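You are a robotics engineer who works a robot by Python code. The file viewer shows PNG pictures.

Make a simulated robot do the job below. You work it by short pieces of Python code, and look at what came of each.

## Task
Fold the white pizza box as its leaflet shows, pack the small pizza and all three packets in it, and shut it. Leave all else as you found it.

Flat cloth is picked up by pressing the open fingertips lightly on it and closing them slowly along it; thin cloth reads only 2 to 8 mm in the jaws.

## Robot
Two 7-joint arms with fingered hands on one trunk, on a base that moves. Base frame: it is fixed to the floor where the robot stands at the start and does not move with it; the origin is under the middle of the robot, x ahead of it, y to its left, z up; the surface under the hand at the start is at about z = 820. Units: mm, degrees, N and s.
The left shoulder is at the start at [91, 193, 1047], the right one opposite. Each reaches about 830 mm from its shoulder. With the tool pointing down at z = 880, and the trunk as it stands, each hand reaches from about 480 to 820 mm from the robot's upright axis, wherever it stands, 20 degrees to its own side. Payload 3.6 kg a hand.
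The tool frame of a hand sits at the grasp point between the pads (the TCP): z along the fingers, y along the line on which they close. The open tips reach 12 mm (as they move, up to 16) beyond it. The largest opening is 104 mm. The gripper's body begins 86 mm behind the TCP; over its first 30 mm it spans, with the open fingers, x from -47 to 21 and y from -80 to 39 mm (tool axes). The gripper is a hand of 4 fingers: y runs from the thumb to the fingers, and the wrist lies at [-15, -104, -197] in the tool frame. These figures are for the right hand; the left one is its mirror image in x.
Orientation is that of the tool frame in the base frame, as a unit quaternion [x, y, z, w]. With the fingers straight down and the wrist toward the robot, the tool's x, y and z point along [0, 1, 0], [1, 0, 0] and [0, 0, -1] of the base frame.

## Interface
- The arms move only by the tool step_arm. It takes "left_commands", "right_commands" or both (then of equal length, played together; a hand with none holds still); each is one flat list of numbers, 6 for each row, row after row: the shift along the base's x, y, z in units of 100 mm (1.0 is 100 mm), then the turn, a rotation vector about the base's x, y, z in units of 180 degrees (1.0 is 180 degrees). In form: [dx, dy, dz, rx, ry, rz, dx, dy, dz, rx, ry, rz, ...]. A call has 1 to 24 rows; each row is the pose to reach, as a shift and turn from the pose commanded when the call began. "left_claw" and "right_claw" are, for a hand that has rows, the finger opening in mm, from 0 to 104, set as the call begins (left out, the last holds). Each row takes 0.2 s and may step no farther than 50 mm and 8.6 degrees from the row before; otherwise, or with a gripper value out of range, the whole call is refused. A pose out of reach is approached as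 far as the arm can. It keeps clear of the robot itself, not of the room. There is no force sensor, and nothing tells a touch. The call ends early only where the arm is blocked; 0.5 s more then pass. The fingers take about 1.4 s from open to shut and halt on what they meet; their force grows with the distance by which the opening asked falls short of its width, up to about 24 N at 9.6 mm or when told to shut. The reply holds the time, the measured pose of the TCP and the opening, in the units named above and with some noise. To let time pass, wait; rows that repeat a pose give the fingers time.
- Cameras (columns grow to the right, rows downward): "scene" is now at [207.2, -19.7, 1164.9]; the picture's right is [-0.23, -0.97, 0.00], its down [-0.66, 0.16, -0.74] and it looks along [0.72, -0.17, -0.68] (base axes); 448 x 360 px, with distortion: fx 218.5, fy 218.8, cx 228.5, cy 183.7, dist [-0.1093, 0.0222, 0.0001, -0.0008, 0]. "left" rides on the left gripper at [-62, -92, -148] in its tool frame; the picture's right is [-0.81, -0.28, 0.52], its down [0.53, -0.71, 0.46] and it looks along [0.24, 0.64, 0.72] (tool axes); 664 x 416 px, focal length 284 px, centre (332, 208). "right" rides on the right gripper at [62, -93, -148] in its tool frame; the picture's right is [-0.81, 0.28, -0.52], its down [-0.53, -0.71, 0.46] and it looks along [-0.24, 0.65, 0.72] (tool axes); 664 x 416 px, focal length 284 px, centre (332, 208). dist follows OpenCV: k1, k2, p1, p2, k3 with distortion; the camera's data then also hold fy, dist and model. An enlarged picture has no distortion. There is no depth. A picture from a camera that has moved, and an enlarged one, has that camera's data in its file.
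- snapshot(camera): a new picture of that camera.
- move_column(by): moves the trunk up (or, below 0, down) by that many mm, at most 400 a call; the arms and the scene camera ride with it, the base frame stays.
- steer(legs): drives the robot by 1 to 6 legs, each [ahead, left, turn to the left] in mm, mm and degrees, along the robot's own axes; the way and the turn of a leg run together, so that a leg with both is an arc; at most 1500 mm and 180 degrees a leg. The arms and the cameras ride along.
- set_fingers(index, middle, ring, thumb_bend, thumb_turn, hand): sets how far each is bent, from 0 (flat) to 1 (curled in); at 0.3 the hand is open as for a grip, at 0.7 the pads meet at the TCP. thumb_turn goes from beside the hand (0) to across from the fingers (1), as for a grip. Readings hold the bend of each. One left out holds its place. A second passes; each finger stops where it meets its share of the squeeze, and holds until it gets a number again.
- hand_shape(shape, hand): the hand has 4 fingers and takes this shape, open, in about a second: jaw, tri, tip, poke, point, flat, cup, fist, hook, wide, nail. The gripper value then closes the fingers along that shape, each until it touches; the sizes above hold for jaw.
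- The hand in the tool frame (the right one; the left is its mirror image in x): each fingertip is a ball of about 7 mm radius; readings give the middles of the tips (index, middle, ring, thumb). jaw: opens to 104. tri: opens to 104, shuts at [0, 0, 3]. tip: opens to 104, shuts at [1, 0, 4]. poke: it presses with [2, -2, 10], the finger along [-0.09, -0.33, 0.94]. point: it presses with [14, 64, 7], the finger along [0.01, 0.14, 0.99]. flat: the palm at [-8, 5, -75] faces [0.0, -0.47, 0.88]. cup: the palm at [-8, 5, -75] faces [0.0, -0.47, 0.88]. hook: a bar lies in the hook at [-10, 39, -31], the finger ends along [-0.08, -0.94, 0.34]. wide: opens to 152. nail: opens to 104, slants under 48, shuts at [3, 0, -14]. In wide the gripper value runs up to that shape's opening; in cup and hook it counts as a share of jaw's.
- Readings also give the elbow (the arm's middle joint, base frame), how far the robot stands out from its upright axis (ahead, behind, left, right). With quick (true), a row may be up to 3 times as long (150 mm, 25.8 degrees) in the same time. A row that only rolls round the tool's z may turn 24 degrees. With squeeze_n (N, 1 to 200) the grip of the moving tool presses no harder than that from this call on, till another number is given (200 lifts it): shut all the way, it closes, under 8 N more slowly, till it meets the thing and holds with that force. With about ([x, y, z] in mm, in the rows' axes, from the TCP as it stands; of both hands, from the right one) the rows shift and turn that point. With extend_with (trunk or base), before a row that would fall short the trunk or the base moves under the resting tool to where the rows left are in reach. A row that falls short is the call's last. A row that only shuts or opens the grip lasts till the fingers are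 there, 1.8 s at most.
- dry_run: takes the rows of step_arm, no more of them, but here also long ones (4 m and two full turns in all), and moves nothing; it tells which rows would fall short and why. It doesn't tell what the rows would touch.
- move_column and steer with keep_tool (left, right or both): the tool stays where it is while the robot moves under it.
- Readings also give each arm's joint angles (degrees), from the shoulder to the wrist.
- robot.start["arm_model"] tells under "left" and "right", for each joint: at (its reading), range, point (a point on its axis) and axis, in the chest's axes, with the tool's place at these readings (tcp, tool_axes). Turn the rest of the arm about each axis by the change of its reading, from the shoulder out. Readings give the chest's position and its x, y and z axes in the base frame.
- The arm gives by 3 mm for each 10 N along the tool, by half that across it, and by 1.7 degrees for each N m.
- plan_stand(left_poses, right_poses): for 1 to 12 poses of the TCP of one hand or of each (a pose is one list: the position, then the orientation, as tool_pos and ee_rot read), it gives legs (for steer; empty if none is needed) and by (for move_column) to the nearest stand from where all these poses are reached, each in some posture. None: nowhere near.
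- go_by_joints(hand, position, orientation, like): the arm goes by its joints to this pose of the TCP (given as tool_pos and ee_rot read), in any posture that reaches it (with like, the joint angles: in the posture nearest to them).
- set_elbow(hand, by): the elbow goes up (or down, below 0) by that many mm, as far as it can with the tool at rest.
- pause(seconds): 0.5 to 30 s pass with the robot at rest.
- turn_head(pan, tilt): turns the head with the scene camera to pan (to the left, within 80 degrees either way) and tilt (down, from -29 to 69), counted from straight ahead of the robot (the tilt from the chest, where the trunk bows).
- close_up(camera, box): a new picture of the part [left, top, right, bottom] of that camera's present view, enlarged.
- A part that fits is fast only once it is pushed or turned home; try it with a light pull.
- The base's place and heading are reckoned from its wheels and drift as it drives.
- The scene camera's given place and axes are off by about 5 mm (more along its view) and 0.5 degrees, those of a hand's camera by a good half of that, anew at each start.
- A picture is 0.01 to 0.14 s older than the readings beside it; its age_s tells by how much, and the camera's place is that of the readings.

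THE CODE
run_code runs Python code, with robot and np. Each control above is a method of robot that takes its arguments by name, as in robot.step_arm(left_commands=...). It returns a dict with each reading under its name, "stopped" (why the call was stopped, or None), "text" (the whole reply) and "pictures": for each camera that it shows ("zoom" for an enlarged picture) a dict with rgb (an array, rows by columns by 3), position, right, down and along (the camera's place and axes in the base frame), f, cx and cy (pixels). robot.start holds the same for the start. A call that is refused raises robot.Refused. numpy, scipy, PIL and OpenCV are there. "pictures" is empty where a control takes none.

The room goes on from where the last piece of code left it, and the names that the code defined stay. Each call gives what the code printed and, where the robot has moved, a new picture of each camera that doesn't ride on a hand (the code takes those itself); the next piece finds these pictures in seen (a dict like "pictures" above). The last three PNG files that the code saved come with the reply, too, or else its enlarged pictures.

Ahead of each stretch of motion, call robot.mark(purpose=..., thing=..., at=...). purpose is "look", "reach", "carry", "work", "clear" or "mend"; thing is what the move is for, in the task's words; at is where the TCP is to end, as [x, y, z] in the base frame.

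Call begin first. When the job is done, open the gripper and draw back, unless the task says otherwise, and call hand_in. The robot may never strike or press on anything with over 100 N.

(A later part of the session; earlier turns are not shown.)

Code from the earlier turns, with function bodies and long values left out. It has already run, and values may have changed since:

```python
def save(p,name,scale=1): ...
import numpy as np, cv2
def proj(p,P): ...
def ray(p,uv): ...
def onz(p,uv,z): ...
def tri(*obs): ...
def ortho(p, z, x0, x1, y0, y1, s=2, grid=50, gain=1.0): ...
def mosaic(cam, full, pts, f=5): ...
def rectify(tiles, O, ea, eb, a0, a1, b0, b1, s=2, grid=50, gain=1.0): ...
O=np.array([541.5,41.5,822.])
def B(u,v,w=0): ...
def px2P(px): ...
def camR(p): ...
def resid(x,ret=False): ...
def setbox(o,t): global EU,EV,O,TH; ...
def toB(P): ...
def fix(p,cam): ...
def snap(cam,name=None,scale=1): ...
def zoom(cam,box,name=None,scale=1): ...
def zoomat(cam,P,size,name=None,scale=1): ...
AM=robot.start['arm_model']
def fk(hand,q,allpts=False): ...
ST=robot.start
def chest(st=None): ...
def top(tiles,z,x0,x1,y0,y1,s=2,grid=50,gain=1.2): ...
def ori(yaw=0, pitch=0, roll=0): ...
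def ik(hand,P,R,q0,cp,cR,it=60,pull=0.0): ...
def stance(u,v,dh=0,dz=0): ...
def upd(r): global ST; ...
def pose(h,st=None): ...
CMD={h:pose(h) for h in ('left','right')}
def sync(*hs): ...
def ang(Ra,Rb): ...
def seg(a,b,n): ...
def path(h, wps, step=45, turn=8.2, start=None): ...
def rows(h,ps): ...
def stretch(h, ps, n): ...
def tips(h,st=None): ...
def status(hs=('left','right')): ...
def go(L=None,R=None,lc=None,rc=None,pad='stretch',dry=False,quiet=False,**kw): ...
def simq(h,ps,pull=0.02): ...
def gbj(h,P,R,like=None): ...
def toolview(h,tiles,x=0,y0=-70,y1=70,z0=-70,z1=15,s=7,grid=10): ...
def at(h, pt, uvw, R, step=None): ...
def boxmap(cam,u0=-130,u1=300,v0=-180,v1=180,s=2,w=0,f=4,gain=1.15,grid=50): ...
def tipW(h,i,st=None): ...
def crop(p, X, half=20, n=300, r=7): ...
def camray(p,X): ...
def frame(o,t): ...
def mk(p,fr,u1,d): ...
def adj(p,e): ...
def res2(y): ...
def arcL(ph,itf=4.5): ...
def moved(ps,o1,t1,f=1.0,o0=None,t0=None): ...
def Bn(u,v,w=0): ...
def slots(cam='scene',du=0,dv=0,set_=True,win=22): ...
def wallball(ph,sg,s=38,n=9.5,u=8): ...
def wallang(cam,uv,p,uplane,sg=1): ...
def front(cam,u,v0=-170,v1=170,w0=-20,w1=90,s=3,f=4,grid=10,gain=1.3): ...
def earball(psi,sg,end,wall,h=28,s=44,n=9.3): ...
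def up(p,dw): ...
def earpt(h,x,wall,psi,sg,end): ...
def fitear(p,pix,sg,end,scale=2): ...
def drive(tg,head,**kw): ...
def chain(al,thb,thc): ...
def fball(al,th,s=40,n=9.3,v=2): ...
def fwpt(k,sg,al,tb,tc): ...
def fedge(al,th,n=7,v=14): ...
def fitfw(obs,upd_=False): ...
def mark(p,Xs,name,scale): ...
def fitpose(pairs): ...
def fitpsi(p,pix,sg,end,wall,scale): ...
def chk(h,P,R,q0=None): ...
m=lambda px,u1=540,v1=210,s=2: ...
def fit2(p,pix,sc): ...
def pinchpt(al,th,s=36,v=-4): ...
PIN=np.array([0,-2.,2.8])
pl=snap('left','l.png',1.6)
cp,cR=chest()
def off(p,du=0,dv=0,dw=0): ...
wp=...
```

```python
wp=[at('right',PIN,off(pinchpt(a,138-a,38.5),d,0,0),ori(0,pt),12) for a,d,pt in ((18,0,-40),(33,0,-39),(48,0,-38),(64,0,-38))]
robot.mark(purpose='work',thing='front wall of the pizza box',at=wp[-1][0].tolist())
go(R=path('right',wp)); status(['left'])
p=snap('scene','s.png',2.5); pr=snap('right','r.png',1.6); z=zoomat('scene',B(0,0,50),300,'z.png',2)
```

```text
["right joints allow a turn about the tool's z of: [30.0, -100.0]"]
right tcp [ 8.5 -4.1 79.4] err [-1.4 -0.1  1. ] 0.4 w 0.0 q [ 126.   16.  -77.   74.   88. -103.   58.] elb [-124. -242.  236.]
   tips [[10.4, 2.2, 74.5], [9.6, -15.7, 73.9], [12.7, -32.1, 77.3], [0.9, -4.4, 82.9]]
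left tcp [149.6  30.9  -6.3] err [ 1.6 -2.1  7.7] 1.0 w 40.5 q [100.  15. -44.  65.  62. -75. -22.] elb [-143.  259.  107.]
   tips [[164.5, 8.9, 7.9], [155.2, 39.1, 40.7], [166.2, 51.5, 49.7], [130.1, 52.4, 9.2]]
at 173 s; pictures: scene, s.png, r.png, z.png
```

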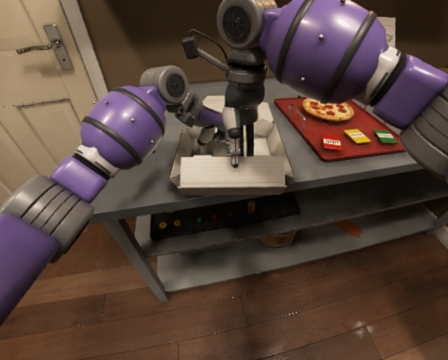

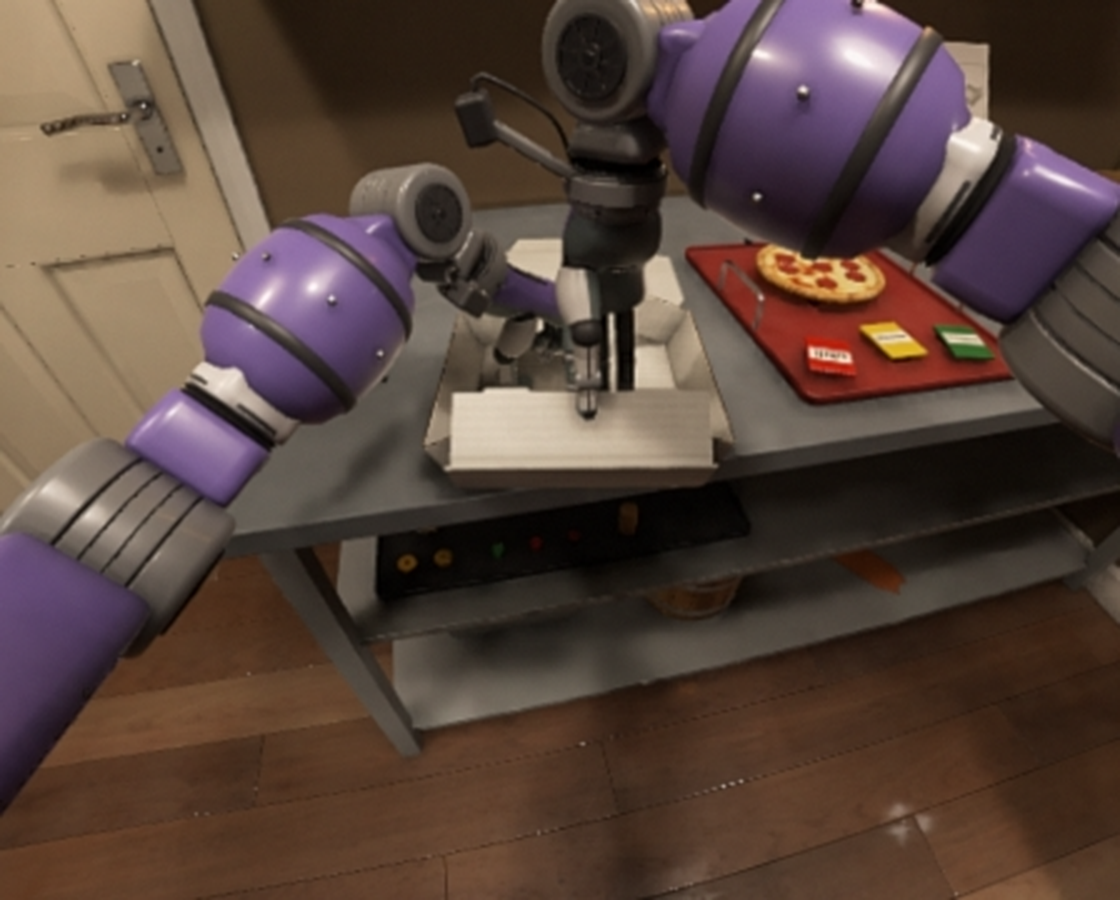

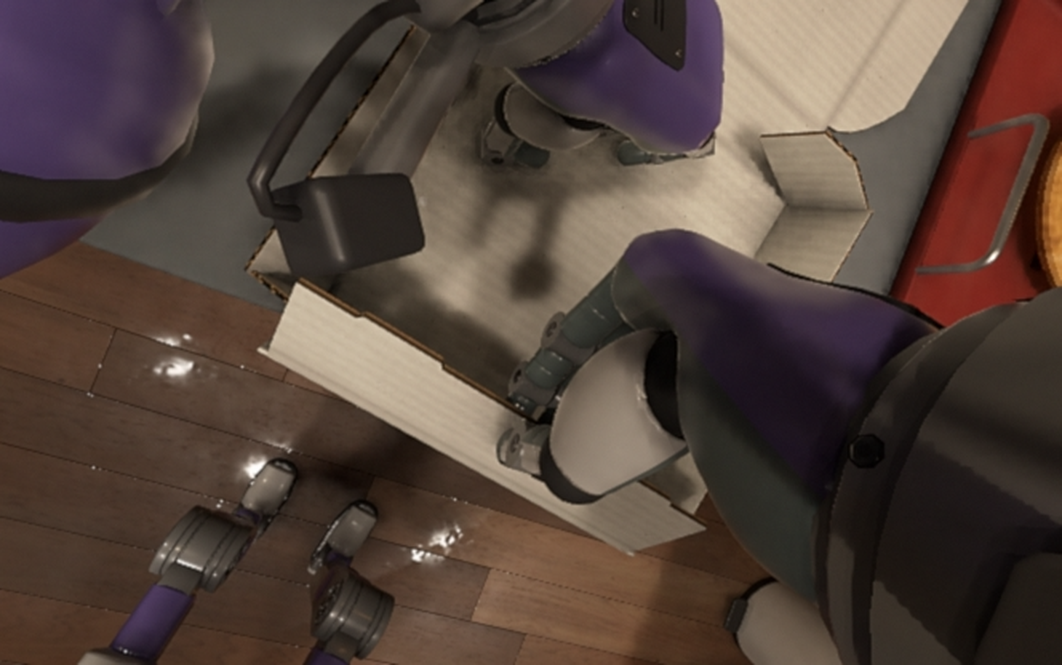

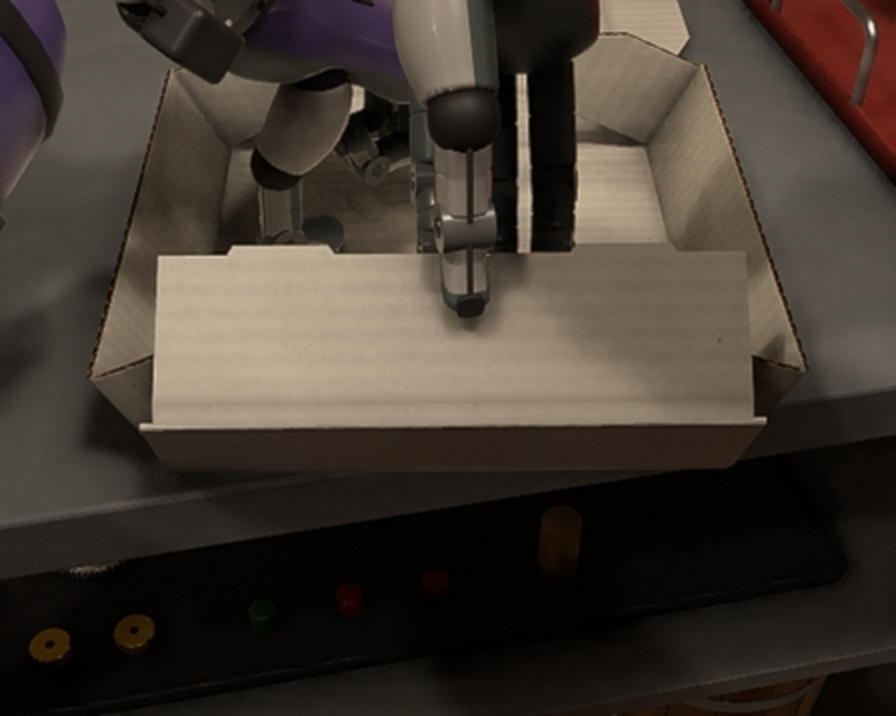

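```python
wp=[at('right',[0,0,0],(6,-4,79),ori(0,-36),3),at('right',[0,0,0],(-16,-2,80),ori(3,0),10)]
robot.mark(purpose='reach',thing='front wall of the pizza box',at=wp[-1][0].tolist())
go(R=path('right',wp),rc=75); status(['left'])
p=snap('scene','s.png',2.5); pr=snap('right','r.png',1.6); z=zoomat('scene',B(0,0,50),300,'z.png',2)
```

```text
["right joints allow a turn about the tool's z of: [130.0, -220.0]"]
right tcp [-17.3  -1.8  82. ] err [-1.3  0.2  2. ] 0.3 w 72.5 q [128.  28. -82. 119.  59. -94.  84.] elb [-146. -307.  240.]
   tips [[26.6, 6.3, 77.6], [28.0, -10.0, 78.2], [29.3, -27.7, 82.7], [-62.7, -4.1, 78.3]]
left tcp [149.3  31.2  -6.5] err [ 1.3 -1.8  7.5] 0.9 w 41.4 q [100.  15. -44.  65.  62. -75. -22.] elb [-143.  259.  107.]
   tips [[164.3, 8.5, 7.4], [154.9, 39.3, 40.5], [166.0, 51.7, 49.5], [131.1, 52.9, 7.4]]
at 175 s; pictures: scene, s.png, r.png, z.png
```

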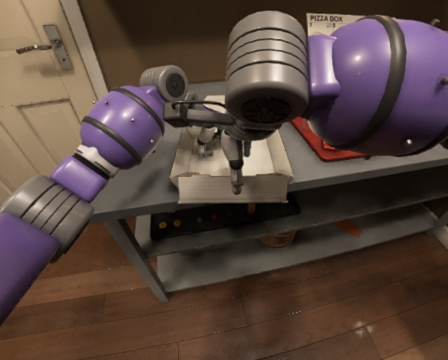

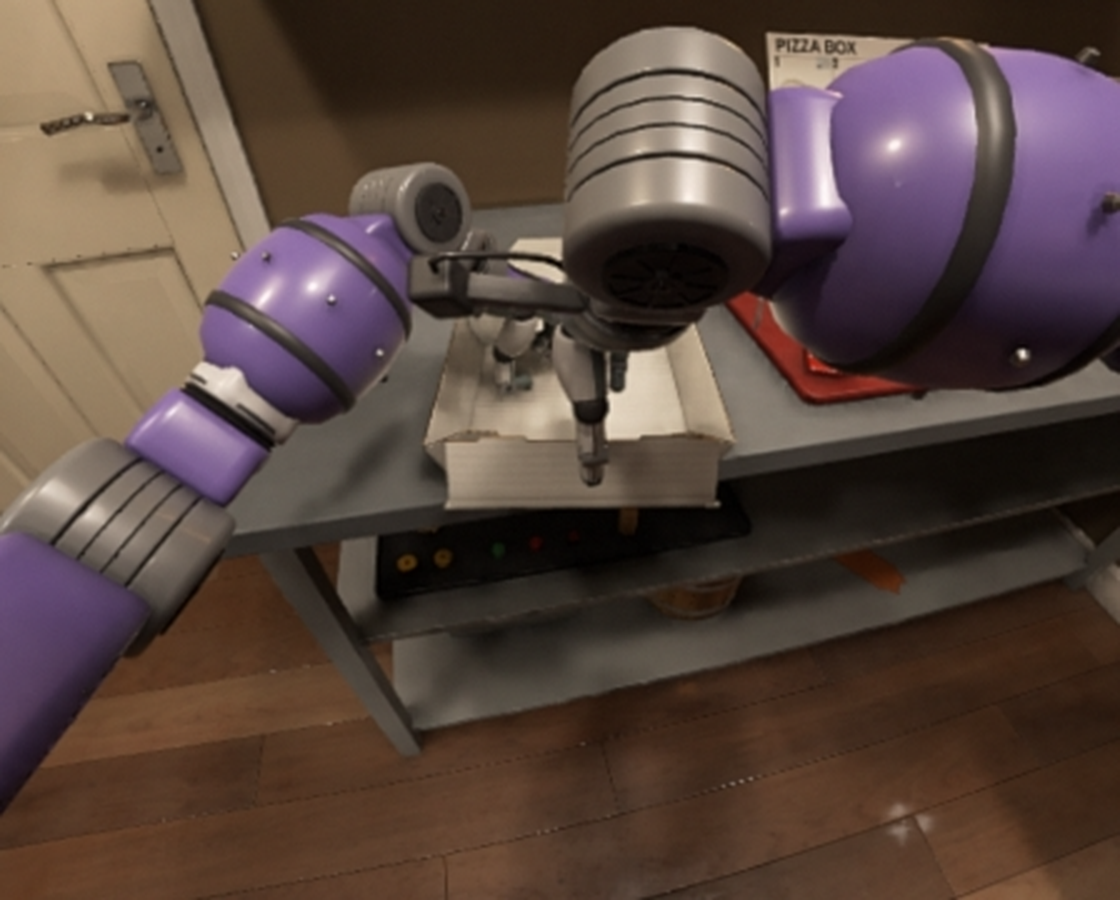

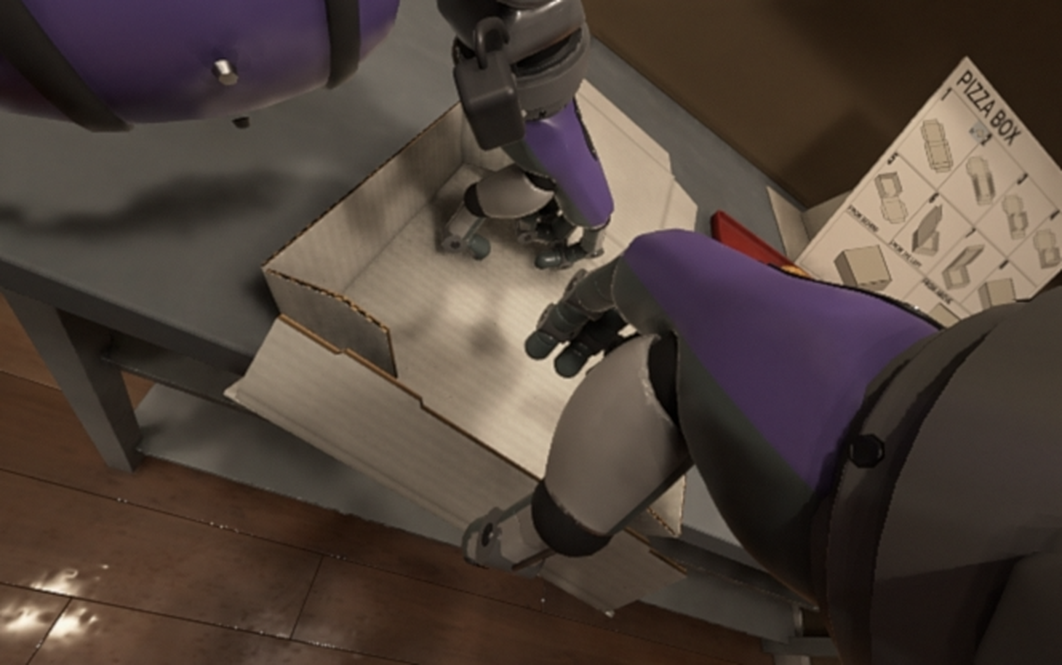

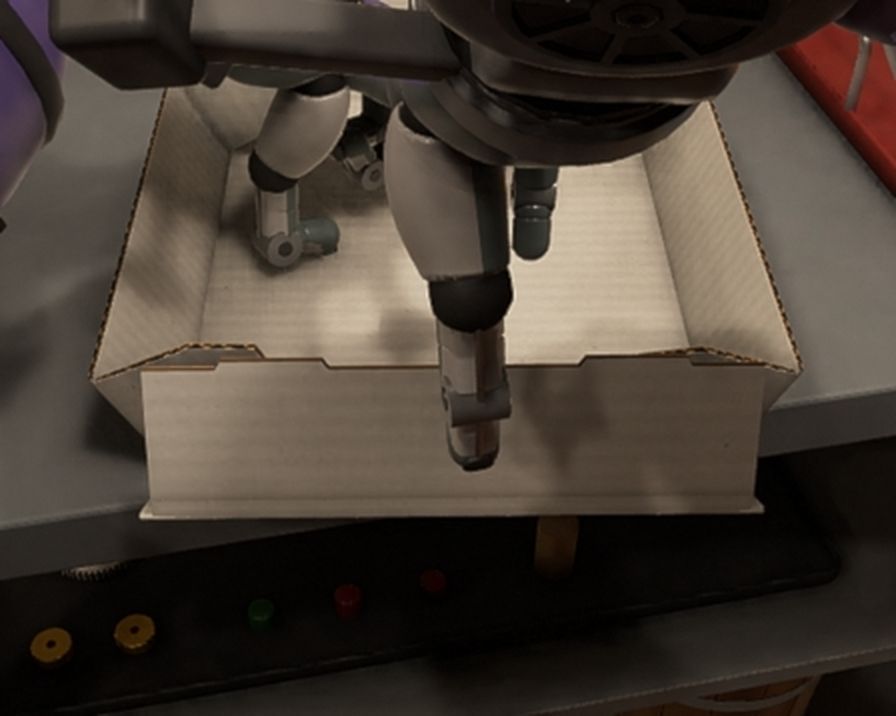

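```python
x=fitfw([(z,2,dict(BL=(140,518),BR=(763,511),DL=(140,369),DR=(763,364))),(pr,1.6,dict(BL=(224,394),DL=(281,317),BR=(610,616),DR=(686,574)))])
slots_=None
zz=zoomat('right',B(-20,60,50),200,'z2.png',1.6)
```

```text
outer 31.8 top 77.5 dv -1.0 du -4.1 dw -0.1 rms 1.7
at 175 s; pictures: z2.png
```

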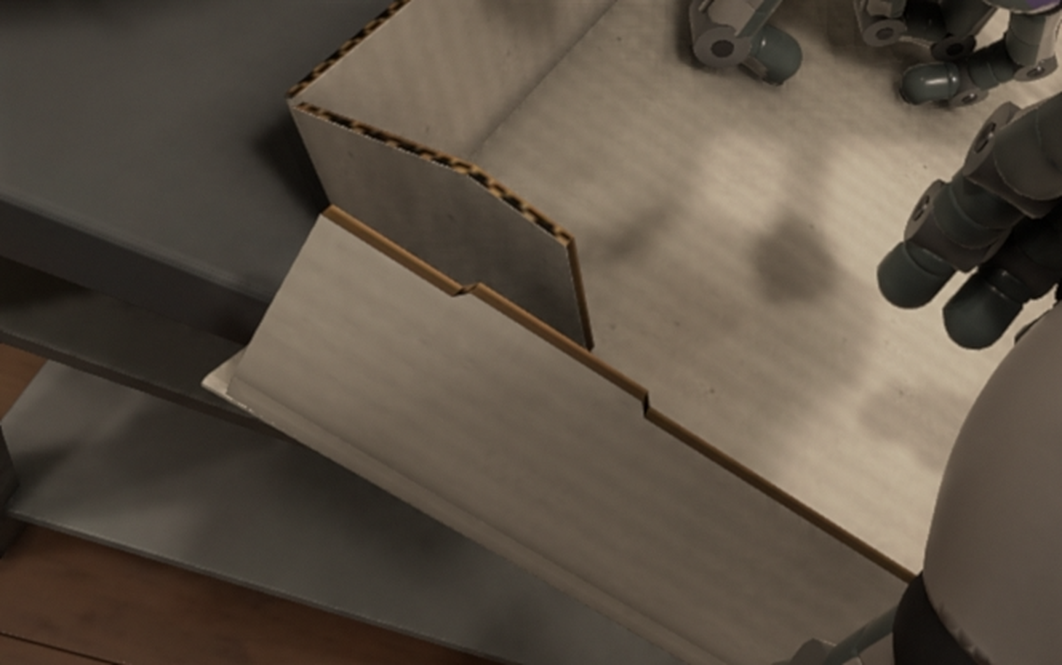

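```python
X=tri([z,pr],[np.array((92,381))/2,np.array((263,268))/1.6]) if False else None
for nm,pp,uv,sc in (('zL',z,(92,381),2),('zR',z,(802,373),2),('rL',pr,(263,268),1.6),('rR',pr,(681,537),1.6),('zzL',zz,(289,99),1.6)):
    print(nm,[toB(onz(pp,np.array(uv)/sc,O[2]+w)).round(1) for w in (44,46)])
```

```text
zL [array([ -0.5, 123.3,  44. ]), array([ -2.6, 122.5,  46. ])]
zR [array([   0.7, -124.5,   44. ]), array([  -1.4, -123.6,   46. ])]
rL [array([ -3. , 122.5,  44. ]), array([ -4.2, 121.8,  46. ])]
rR [array([  -1.3, -124.8,   44. ]), array([  -2.5, -122.9,   46. ])]
zzL [array([ -2.8, 122.7,  44. ]), array([ -4., 122.,  46.])]
at 175 s; pictures: none, as the robot has not moved
```

```python
setbox(B(-1.5,-0.8),TH)
def oball(al,s,n=8.3):
    A,Bp,C,d=chain(al,0,0); return A+s*d+n*np.array([-d[1],d[0]])
print(oball(31,32),oball(90,26))
def rp(tb,pit,dist,step=None,v=2,yaw=0):
    return at('right',[0,-dist/2,3.5],(tb[0],v,tb[1]),ori(yaw,pit),step)
wp=[rp((-66,45),18,90,12),rp((-60,14),38,90,12),rp((-42,2),47,90,10),rp(oball(32,33),48,90,8)]+[rp(oball(a,33-(a-32)*0.12),48,90,6) for a in (45,60,75)]
cp,cR=chest(); q=None
for w in wp: q=chk('right',w[0],w[1],q)
go(R=path('right',wp),dry=True);
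```

```text
[-32.2    8.12] [-8.8  24.75]
right [-24.   2.  62.] [ 128.   27.  -93.  132.   36. -100.  101.] err 0.0 margin 12 elb [-141. -299.  233.]
right [-27.   2.  44.] [ 113.   25. -100.  136.   -2. -111.   98.] err 0.0 margin 4 elb [-145. -289.  156.]
right [-14.   2.  37.] [  93.   27.  -90.  133.  -27. -105.   83.] err 0.0 margin 10 elb [-185. -298.   68.]
right [-5.  2. 45.] [ 80.  25. -76. 132. -34. -96.  70.] err 0.0 margin 12 elb [-221. -291.   17.]
right [-1.  2. 51.] [ 70.  21. -66. 132. -37. -90.  61.] err 0.0 margin 12 elb [-251. -274.  -16.]
right [ 5.  2. 56.] [ 64.  18. -58. 131. -38. -85.  54.] err 0.0 margin 13 elb [-272. -255.  -37.]
right [12.  2. 59.] [ 61.  14. -53. 131. -39. -81.  49.] err 0.0 margin 13 elb [-286. -239.  -49.]
16 rows; every row is in reach
right fingertips at the last pose, as now bent (base frame): [[512.0, 57.0, 912.0], [504.0, 41.0, 912.0], [493.0, 28.0, 915.0], [456.0, 81.0, 846.0]]
at 175 s; pictures: scene
```

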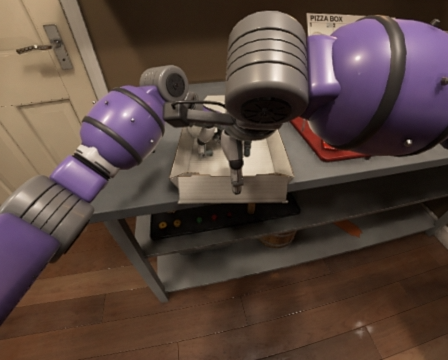

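```python
wp=[rp((-66,45),18,90,14,yaw=6),rp((-60,14),38,90,14,yaw=7),rp((-42,2),47,90,12,yaw=4),rp(oball(32,33),48,90,10,yaw=2)]+[rp(oball(a,33-(a-32)*0.12),48,90,8,yaw=2) for a in (45,60,75)]
robot.mark(purpose='work',thing='front wall of the pizza box',at=wp[-1][0].tolist())
go(R=path('right',wp)); status(['left'])
p=snap('scene','s.png',2.5); pr=snap('right','r.png',1.6); pl=snap('left','l.png',1.6)
```

```text
["right joints allow a turn about the tool's z of: [90.0, -100.0]"]
right tcp [10.4  2.1 59.1] err [-1.4 -0.9 -0.1] 0.2 w 78.2 q [ 120.   25. -109.  132.   -9. -106.  105.] elb [-143. -293.  186.]
   tips [[43.3, 8.8, 89.0], [43.7, -7.5, 89.7], [40.8, -23.0, 92.7], [-20.1, 1.5, 21.3]]
left tcp [151.1  32.2  -6.5] err [ 1.6 -1.6  7.5] 1.1 w 41.2 q [100.  15. -44.  65.  62. -75. -22.] elb [-142.  260.  107.]
   tips [[164.9, 8.3, 7.9], [156.5, 40.3, 40.6], [167.6, 52.6, 49.6], [132.5, 53.4, 8.2]]
at 179 s; pictures: scene, s.png, r.png, l.png
```

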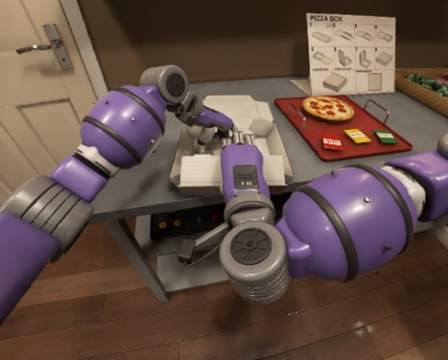

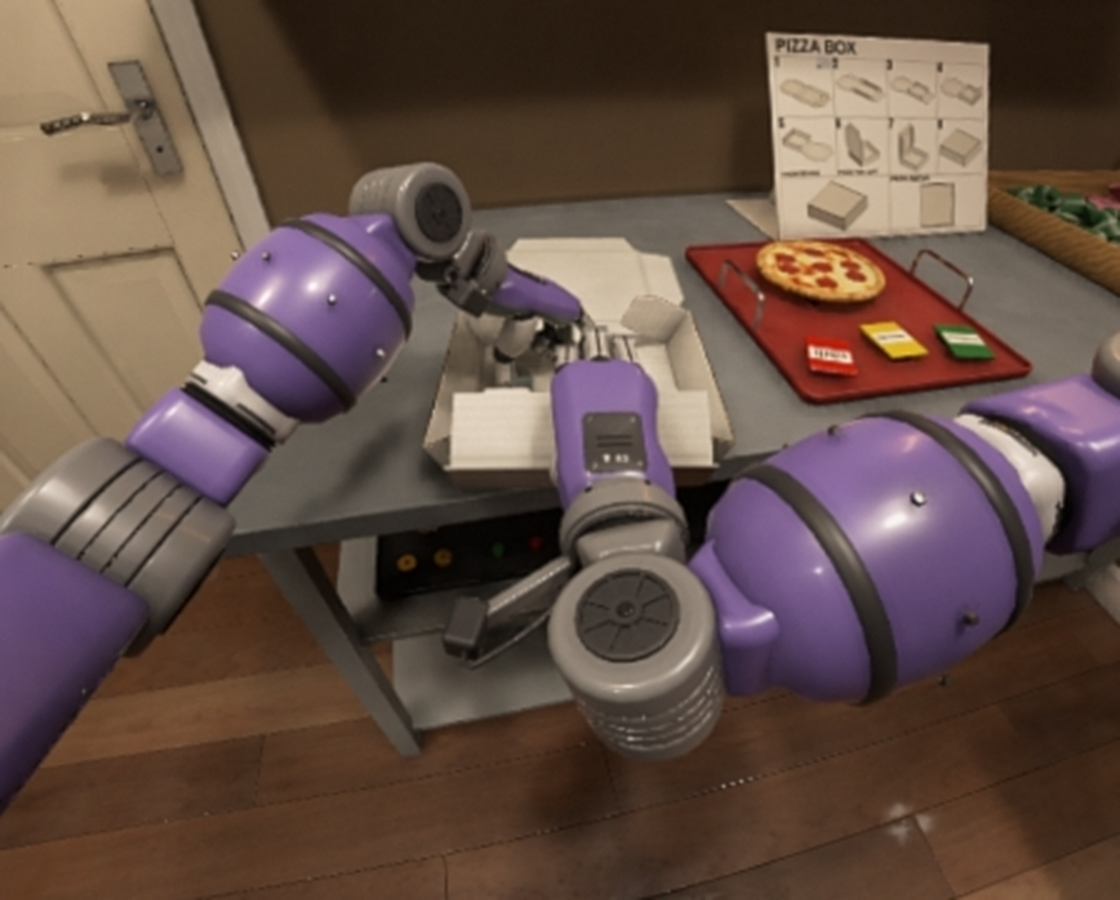

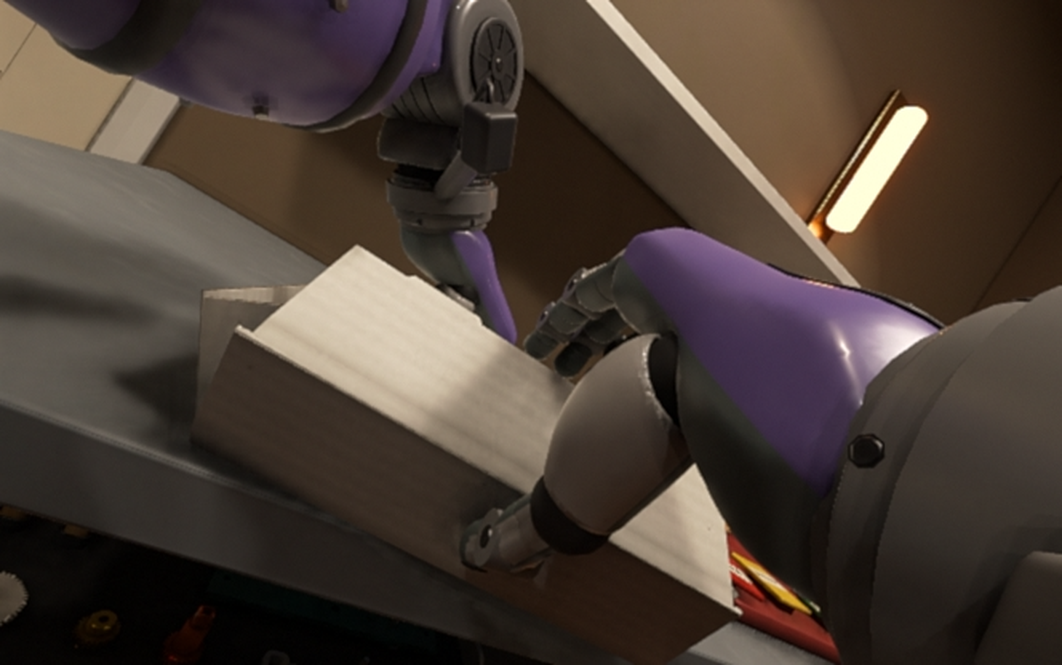

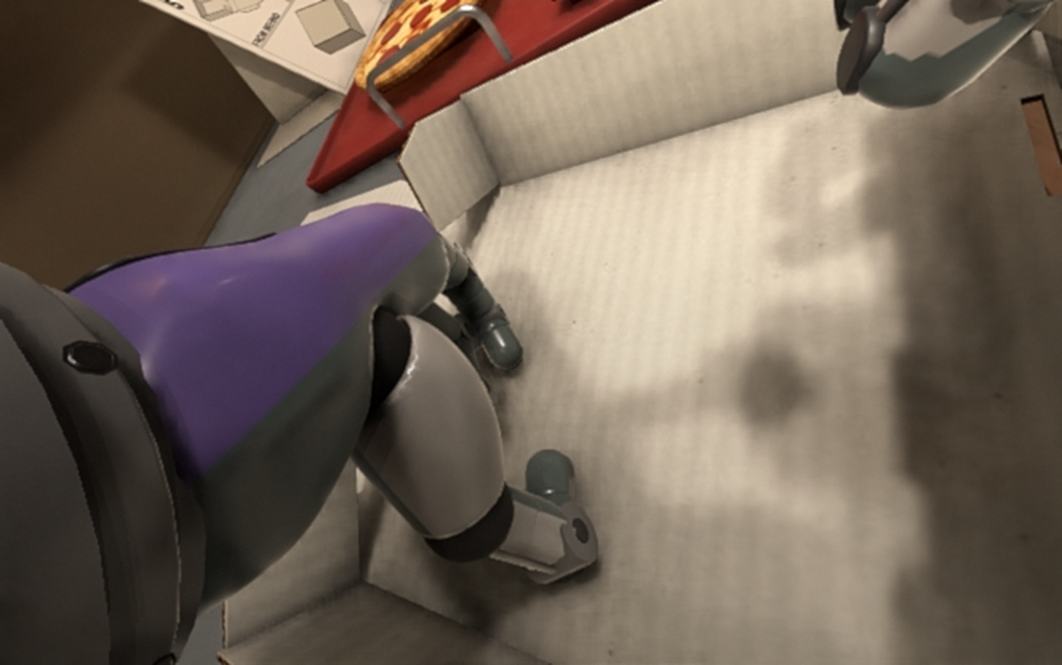

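```python
z=zoomat('scene',B(0,0,50),300,'z.png',2)
x=fitfw([(p,2.5,dict(BL=(445,467),BR=(718,466),DL=(453,394),DR=(709,391))),(pr,1.6,dict(BL=(237,327),DL=(358,246),BR=(741,613),AL=(193,440)))])
zz=zoomat('right',B(-10,60,50),160,'z2.png',1.6)
```

```text
outer 66.4 top 74.2 dv -0.4 du -0.6 dw -1.5 rms 0.6
at 179 s; pictures: z.png, z2.png
```

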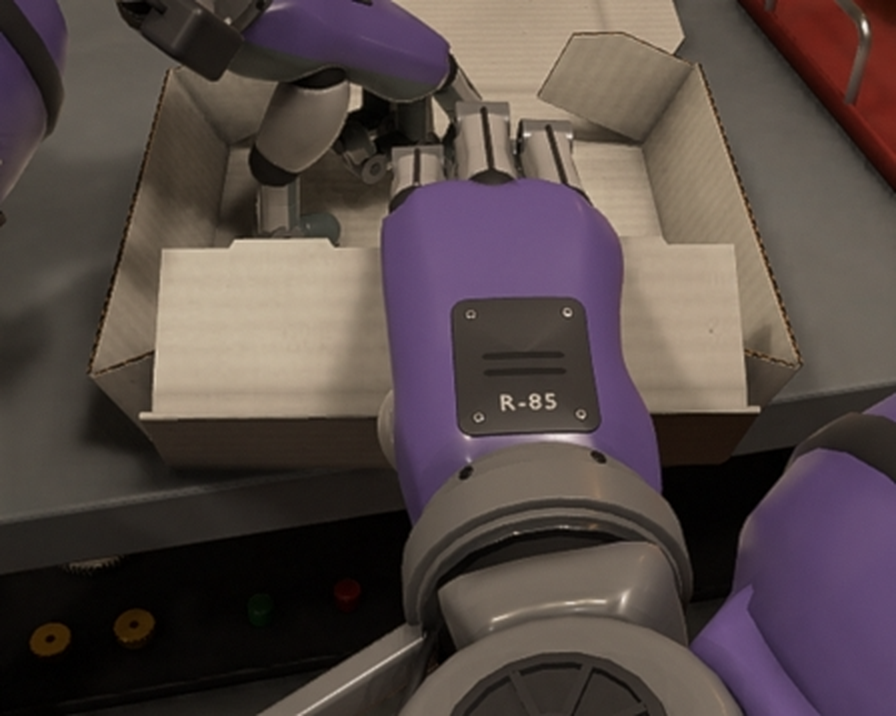

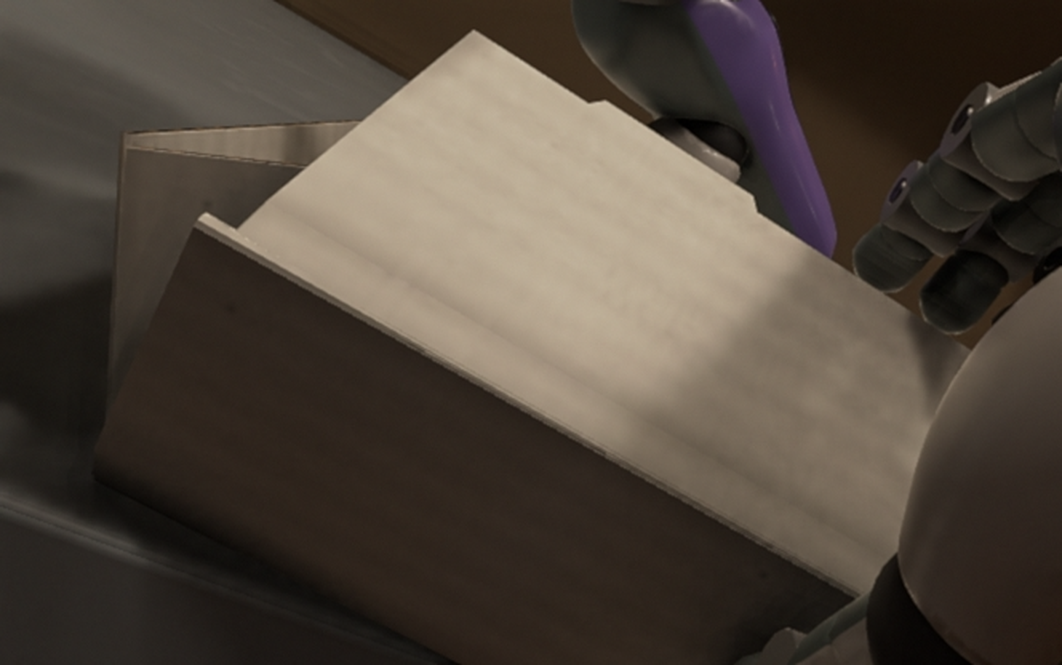

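```python
tb=oball(86,27)+np.array([4,2.5])
wp=[rp(tb,50,90,5,yaw=2)]
robot.mark(purpose='work',thing='front wall of the pizza box',at=wp[-1][0].tolist())
go(R=path('right',wp)); status(['left'])
p=snap('scene','s.png',2.5); pr=snap('right','r.png',1.6); z=zoomat('scene',B(0,0,50),300,'z.png',2); zz=zoomat('right',B(-10,60,50),160,'z2.png',1.6)
```

```text
["right joints allow a turn about the tool's z of: [90.0, -100.0]"]
right tcp [17.7  1.6 65.1] err [-1.8 -1.4  0.8] 0.2 w 76.1 q [ 120.   25. -110.  130.  -11. -105.  105.] elb [-138. -293.  186.]
   tips [[49.7, 8.4, 96.0], [50.1, -7.9, 96.7], [47.1, -23.4, 99.6], [-11.6, 0.9, 26.4]]
left tcp [151.   31.8  -6. ] err [ 1.5 -2.   8. ] 1.1 w 40.6 q [100.  14. -44.  65.  62. -75. -22.] elb [-142.  260.  107.]
   tips [[166.0, 9.5, 7.9], [156.5, 39.9, 41.1], [167.5, 52.2, 50.1], [132.6, 52.9, 8.5]]
at 179 s; pictures: scene, r.png, z.png, z2.png
```

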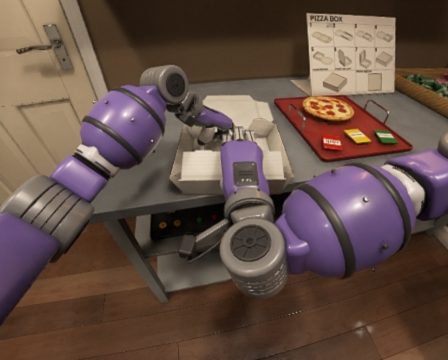

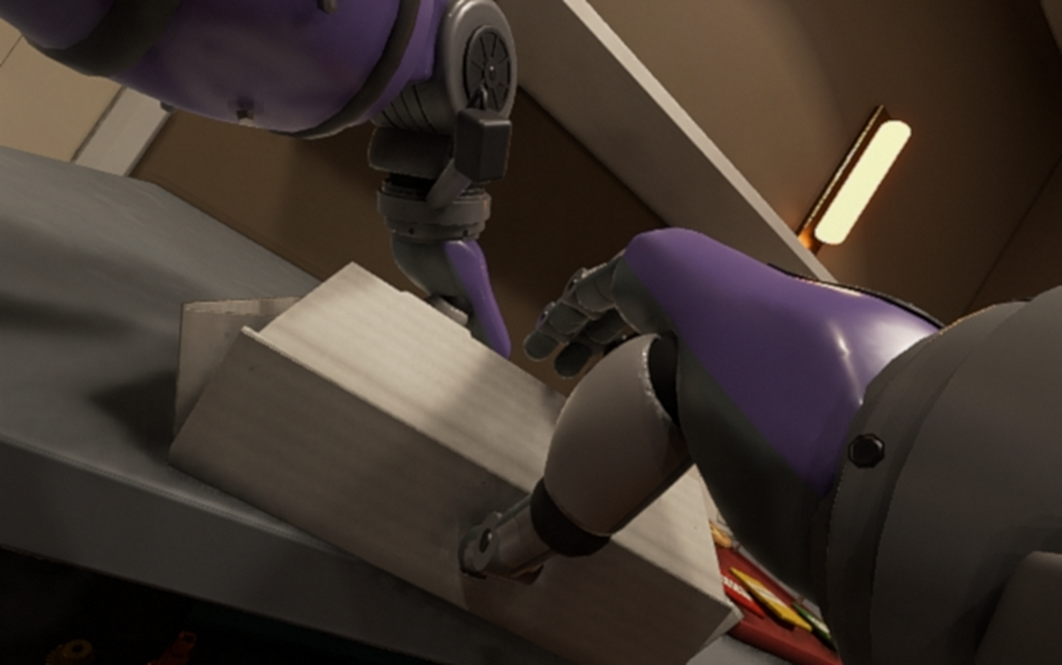

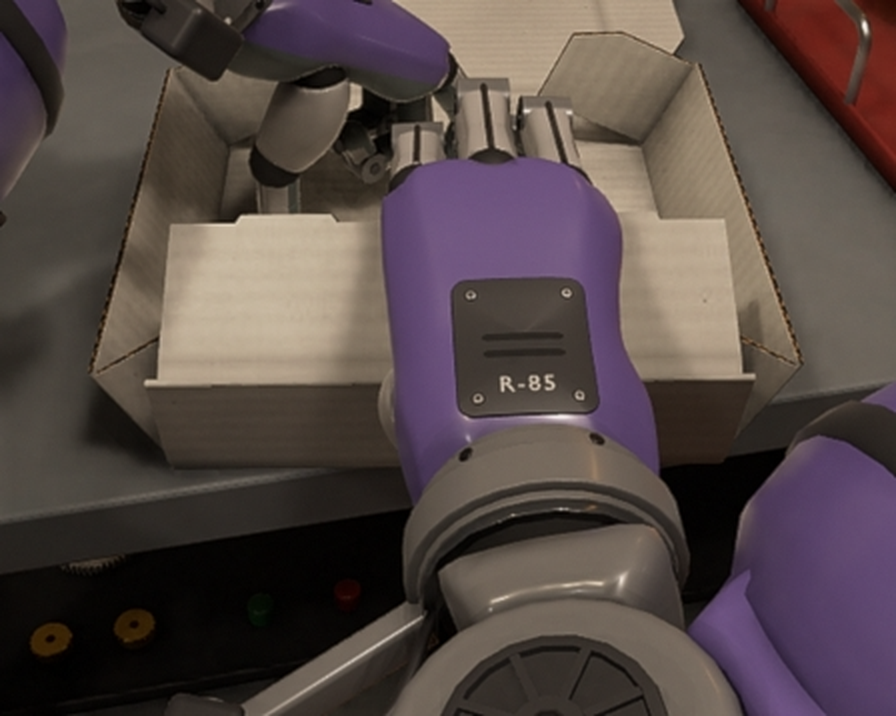

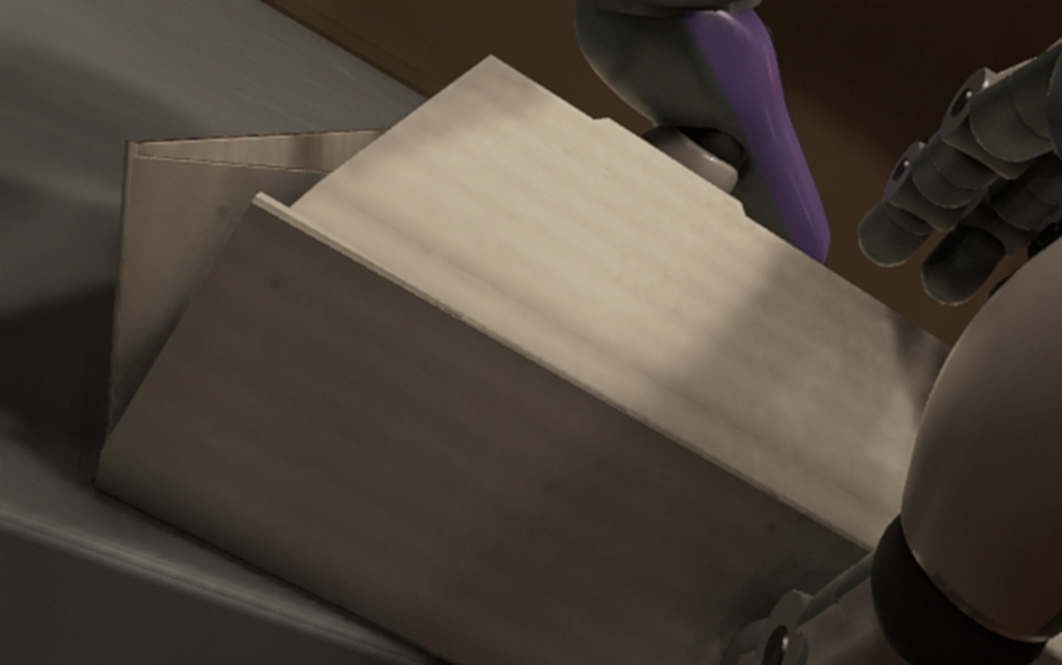

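```python
x=fitfw([(z,2,dict(BL=(145,383),BR=(754,377),DL=(171,225),DR=(724,220))),(zz,1.6,dict(BL=(253,195),DL=(491,55),AL=(94,485)))])
for al,th,s,st in ((85,74,38,27),(86,85,37.5,27.5),(87,100,37,28),(88,115,36.5,29),(89,130,36,30),(90,150,35,32),(90,165,34.5,33),(90,180,34,34)):
    f=np.array(fball(al,th,s,8.3))[[0,2]]; t=oball(al,st); d=f-t
    print(al,th,t.round(1),f.round(1),'dist',np.linalg.norm(d).round(1),'pitch',np.degrees(np.arctan2(d[1],d[0])).round(1),'mid',((f+t)/2).round(1))
```

```text
outer 82.4 top 64.0 dv -0.3 du 1.1 dw -3.5 rms 1.5
85 74 [-11.1  24.9] [30.9 77.2] dist 67.1 pitch 51.2 mid [ 9.9 51.1]
86 85 [-10.7  25.6] [35.7 69.6] dist 63.9 pitch 43.5 mid [12.5 47.6]
87 100 [-10.3  26.3] [39.3 58.6] dist 59.2 pitch 33.2 mid [14.5 42.5]
88 115 [-9.8 27.4] [39.9 47.6] dist 53.6 pitch 22.1 mid [15.  37.5]
89 130 [-9.3 28.6] [37.6 37.2] dist 47.7 pitch 10.4 mid [14.2 32.9]
90 150 [-8.8 30.8] [30.5 26.1] dist 39.5 pitch -6.8 mid [10.8 28.4]
90 165 [-8.8 31.8] [22.9 20.2] dist 33.7 pitch -20.0 mid [ 7. 26.]
90 180 [-8.8 32.8] [14.3 16.5] dist 28.2 pitch -35.0 mid [ 2.8 24.6]
at 179 s; pictures: none, as the robot has not moved
```

```python
for nm,a,b in (('BL',(145,383),(253,195)),('DL',(171,225),(491,55)),('tabL',(239,215),(608,117)),('tabL2',(332,215),(737,200)),('AL',(170,466),(94,485)),('corner',(92,372),(127,143))):
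    X,e=tri((z,np.array(a)/2),(zz,np.array(b)/1.6)); print(nm,toB(X).round(1),e)
print(toB(zz['position']),toB(z['position']))
pl=snap('left','l.png',1.6)
```

```text
BL [ -5.3 104.3  46.2] [0.0, 0.0]
DL [39.5 96.3 79.7] [0.3, 0.3]
tabL [42.2 72.2 81.7] [0.7, 0.7]
tabL2 [42.5 40.6 81.4] [0.2, 0.2]
AL [  6.3 104.4  -8.4] [0.9, 0.9]
corner [  6.4 126.1  40.4] [0.4, 0.4]
[-161.86   59.09   90.01] [-312.6    11.78  338.41]
at 179 s; pictures: l.png
```

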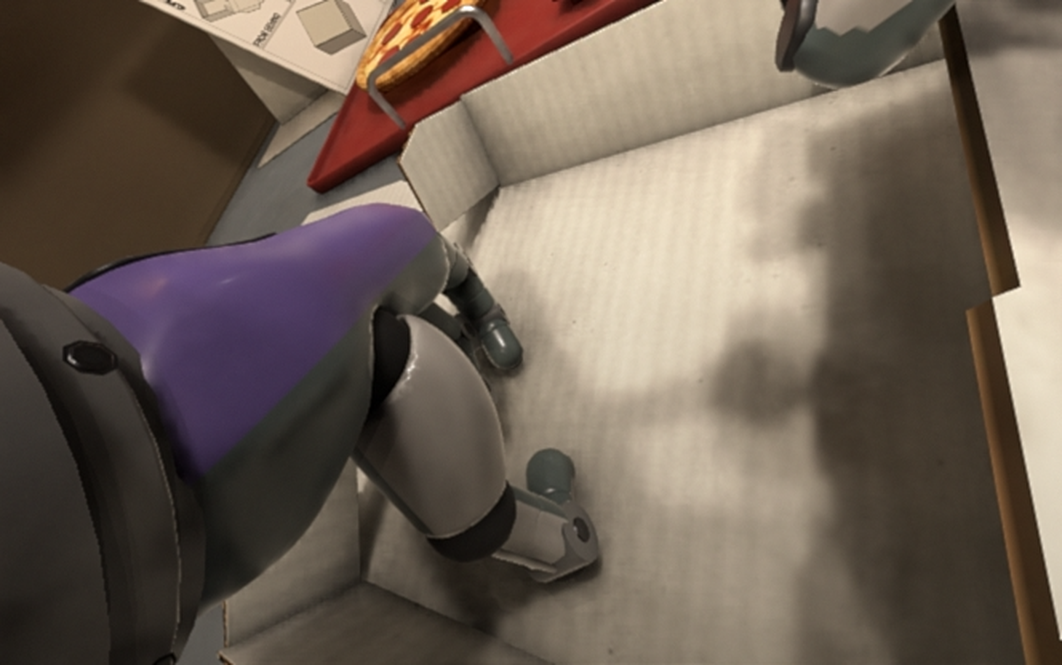

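```python
X,e=tri((z,np.array((332,215))/2),(pl,np.array((985,308))/1.6)); print(toB(X).round(1),e)
X,e=tri((z,np.array((337,222))/2),(pl,np.array((1019,287))/1.6)); print(toB(X).round(1),e)
X,e=tri((zz,np.array((745,215))/1.6),(pl,np.array((1019,287))/1.6)); print(toB(X).round(1),e)
print(toB(onz(z,np.array((170,466))/2,O[2]-2.5)),toB(onz(zz,np.array((94,485))/1.6,O[2]-2.5)))
mark(pr,[(tipW('right',i),7) for i in range(4)],'m.png',1.6)
mark(pl,[(tipW('right',i),7) for i in range(4)],'m2.png',1.6)
```

```text
[40.8 40.9 82. ] [0.7, 0.7]
[37.9 38.7 81.4] [0.4, 0.4]
[37.4 38.2 79.9] [0.0, 0.0]
[  0.72 103.65  -2.5 ] [ -3.7  100.88  -2.5 ]
at 179 s; pictures: m.png, m2.png
```

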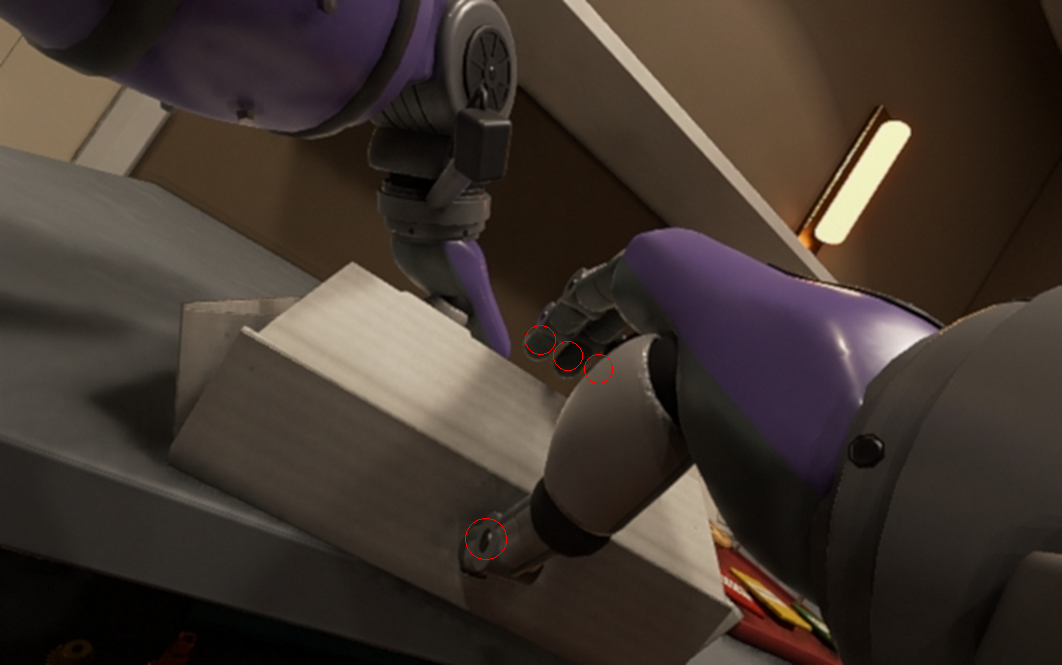

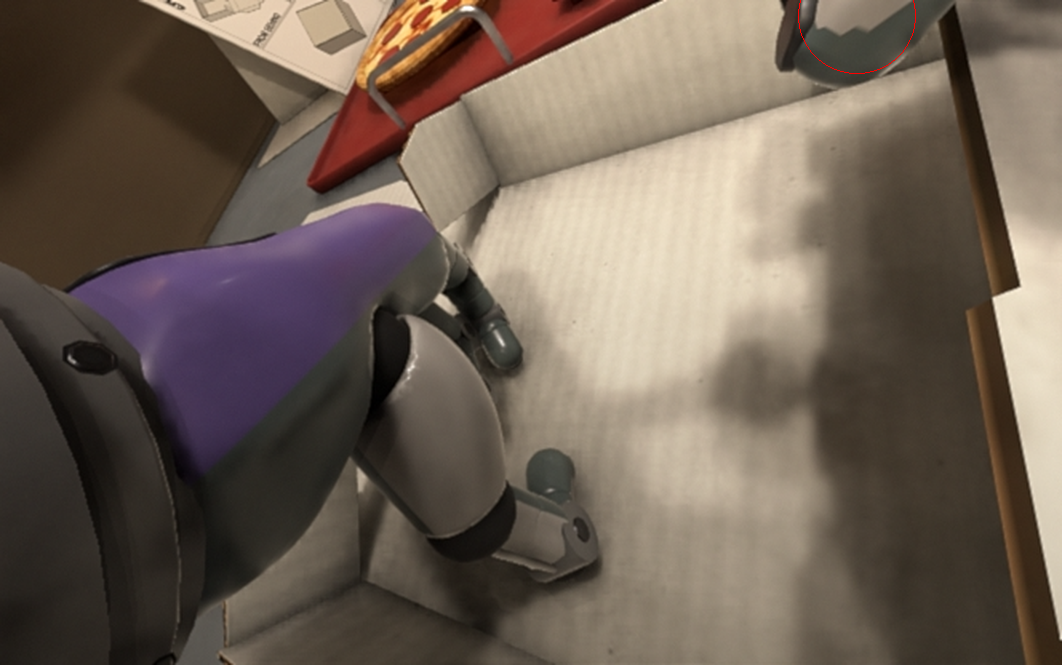

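```python
wp=[rp((-6.5,28.5),57,75,8,yaw=2)]
robot.mark(purpose='work',thing='inner front wall of the pizza box',at=wp[-1][0].tolist())
print(toB(wp[-1][0]),len(path('right',wp)))
go(R=path('right',wp),rc=60); status(['left'])
pl=snap('left','l.png',1.6); z=zoomat('scene',B(0,0,50),300,'z.png',2); pr=snap('right','r.png',1.6)
```

```text
[10.98  2.61 61.86] 2
["right joints allow a turn about the tool's z of: [100.0, -100.0]"]
right tcp [ 9.2  2.8 62.7] err [-1.8  0.2  0.9] 0.2 w 67.5 q [ 118.   23. -114.  130.  -22. -109.  106.] elb [-139. -288.  173.]
   tips [[32.8, 9.1, 92.4], [34.3, -6.9, 93.0], [29.5, -23.3, 92.8], [-12.9, 2.6, 23.4]]
left tcp [151.1  31.7  -6.1] err [ 1.6 -2.1  7.9] 1.1 w 40.7 q [100.  14. -44.  65.  62. -75. -22.] elb [-142.  260.  107.]
   tips [[166.1, 9.4, 7.8], [156.5, 39.9, 41.0], [167.5, 52.3, 50.0], [131.1, 53.2, 8.5]]
at 180 s; pictures: scene, l.png, z.png, r.png
```

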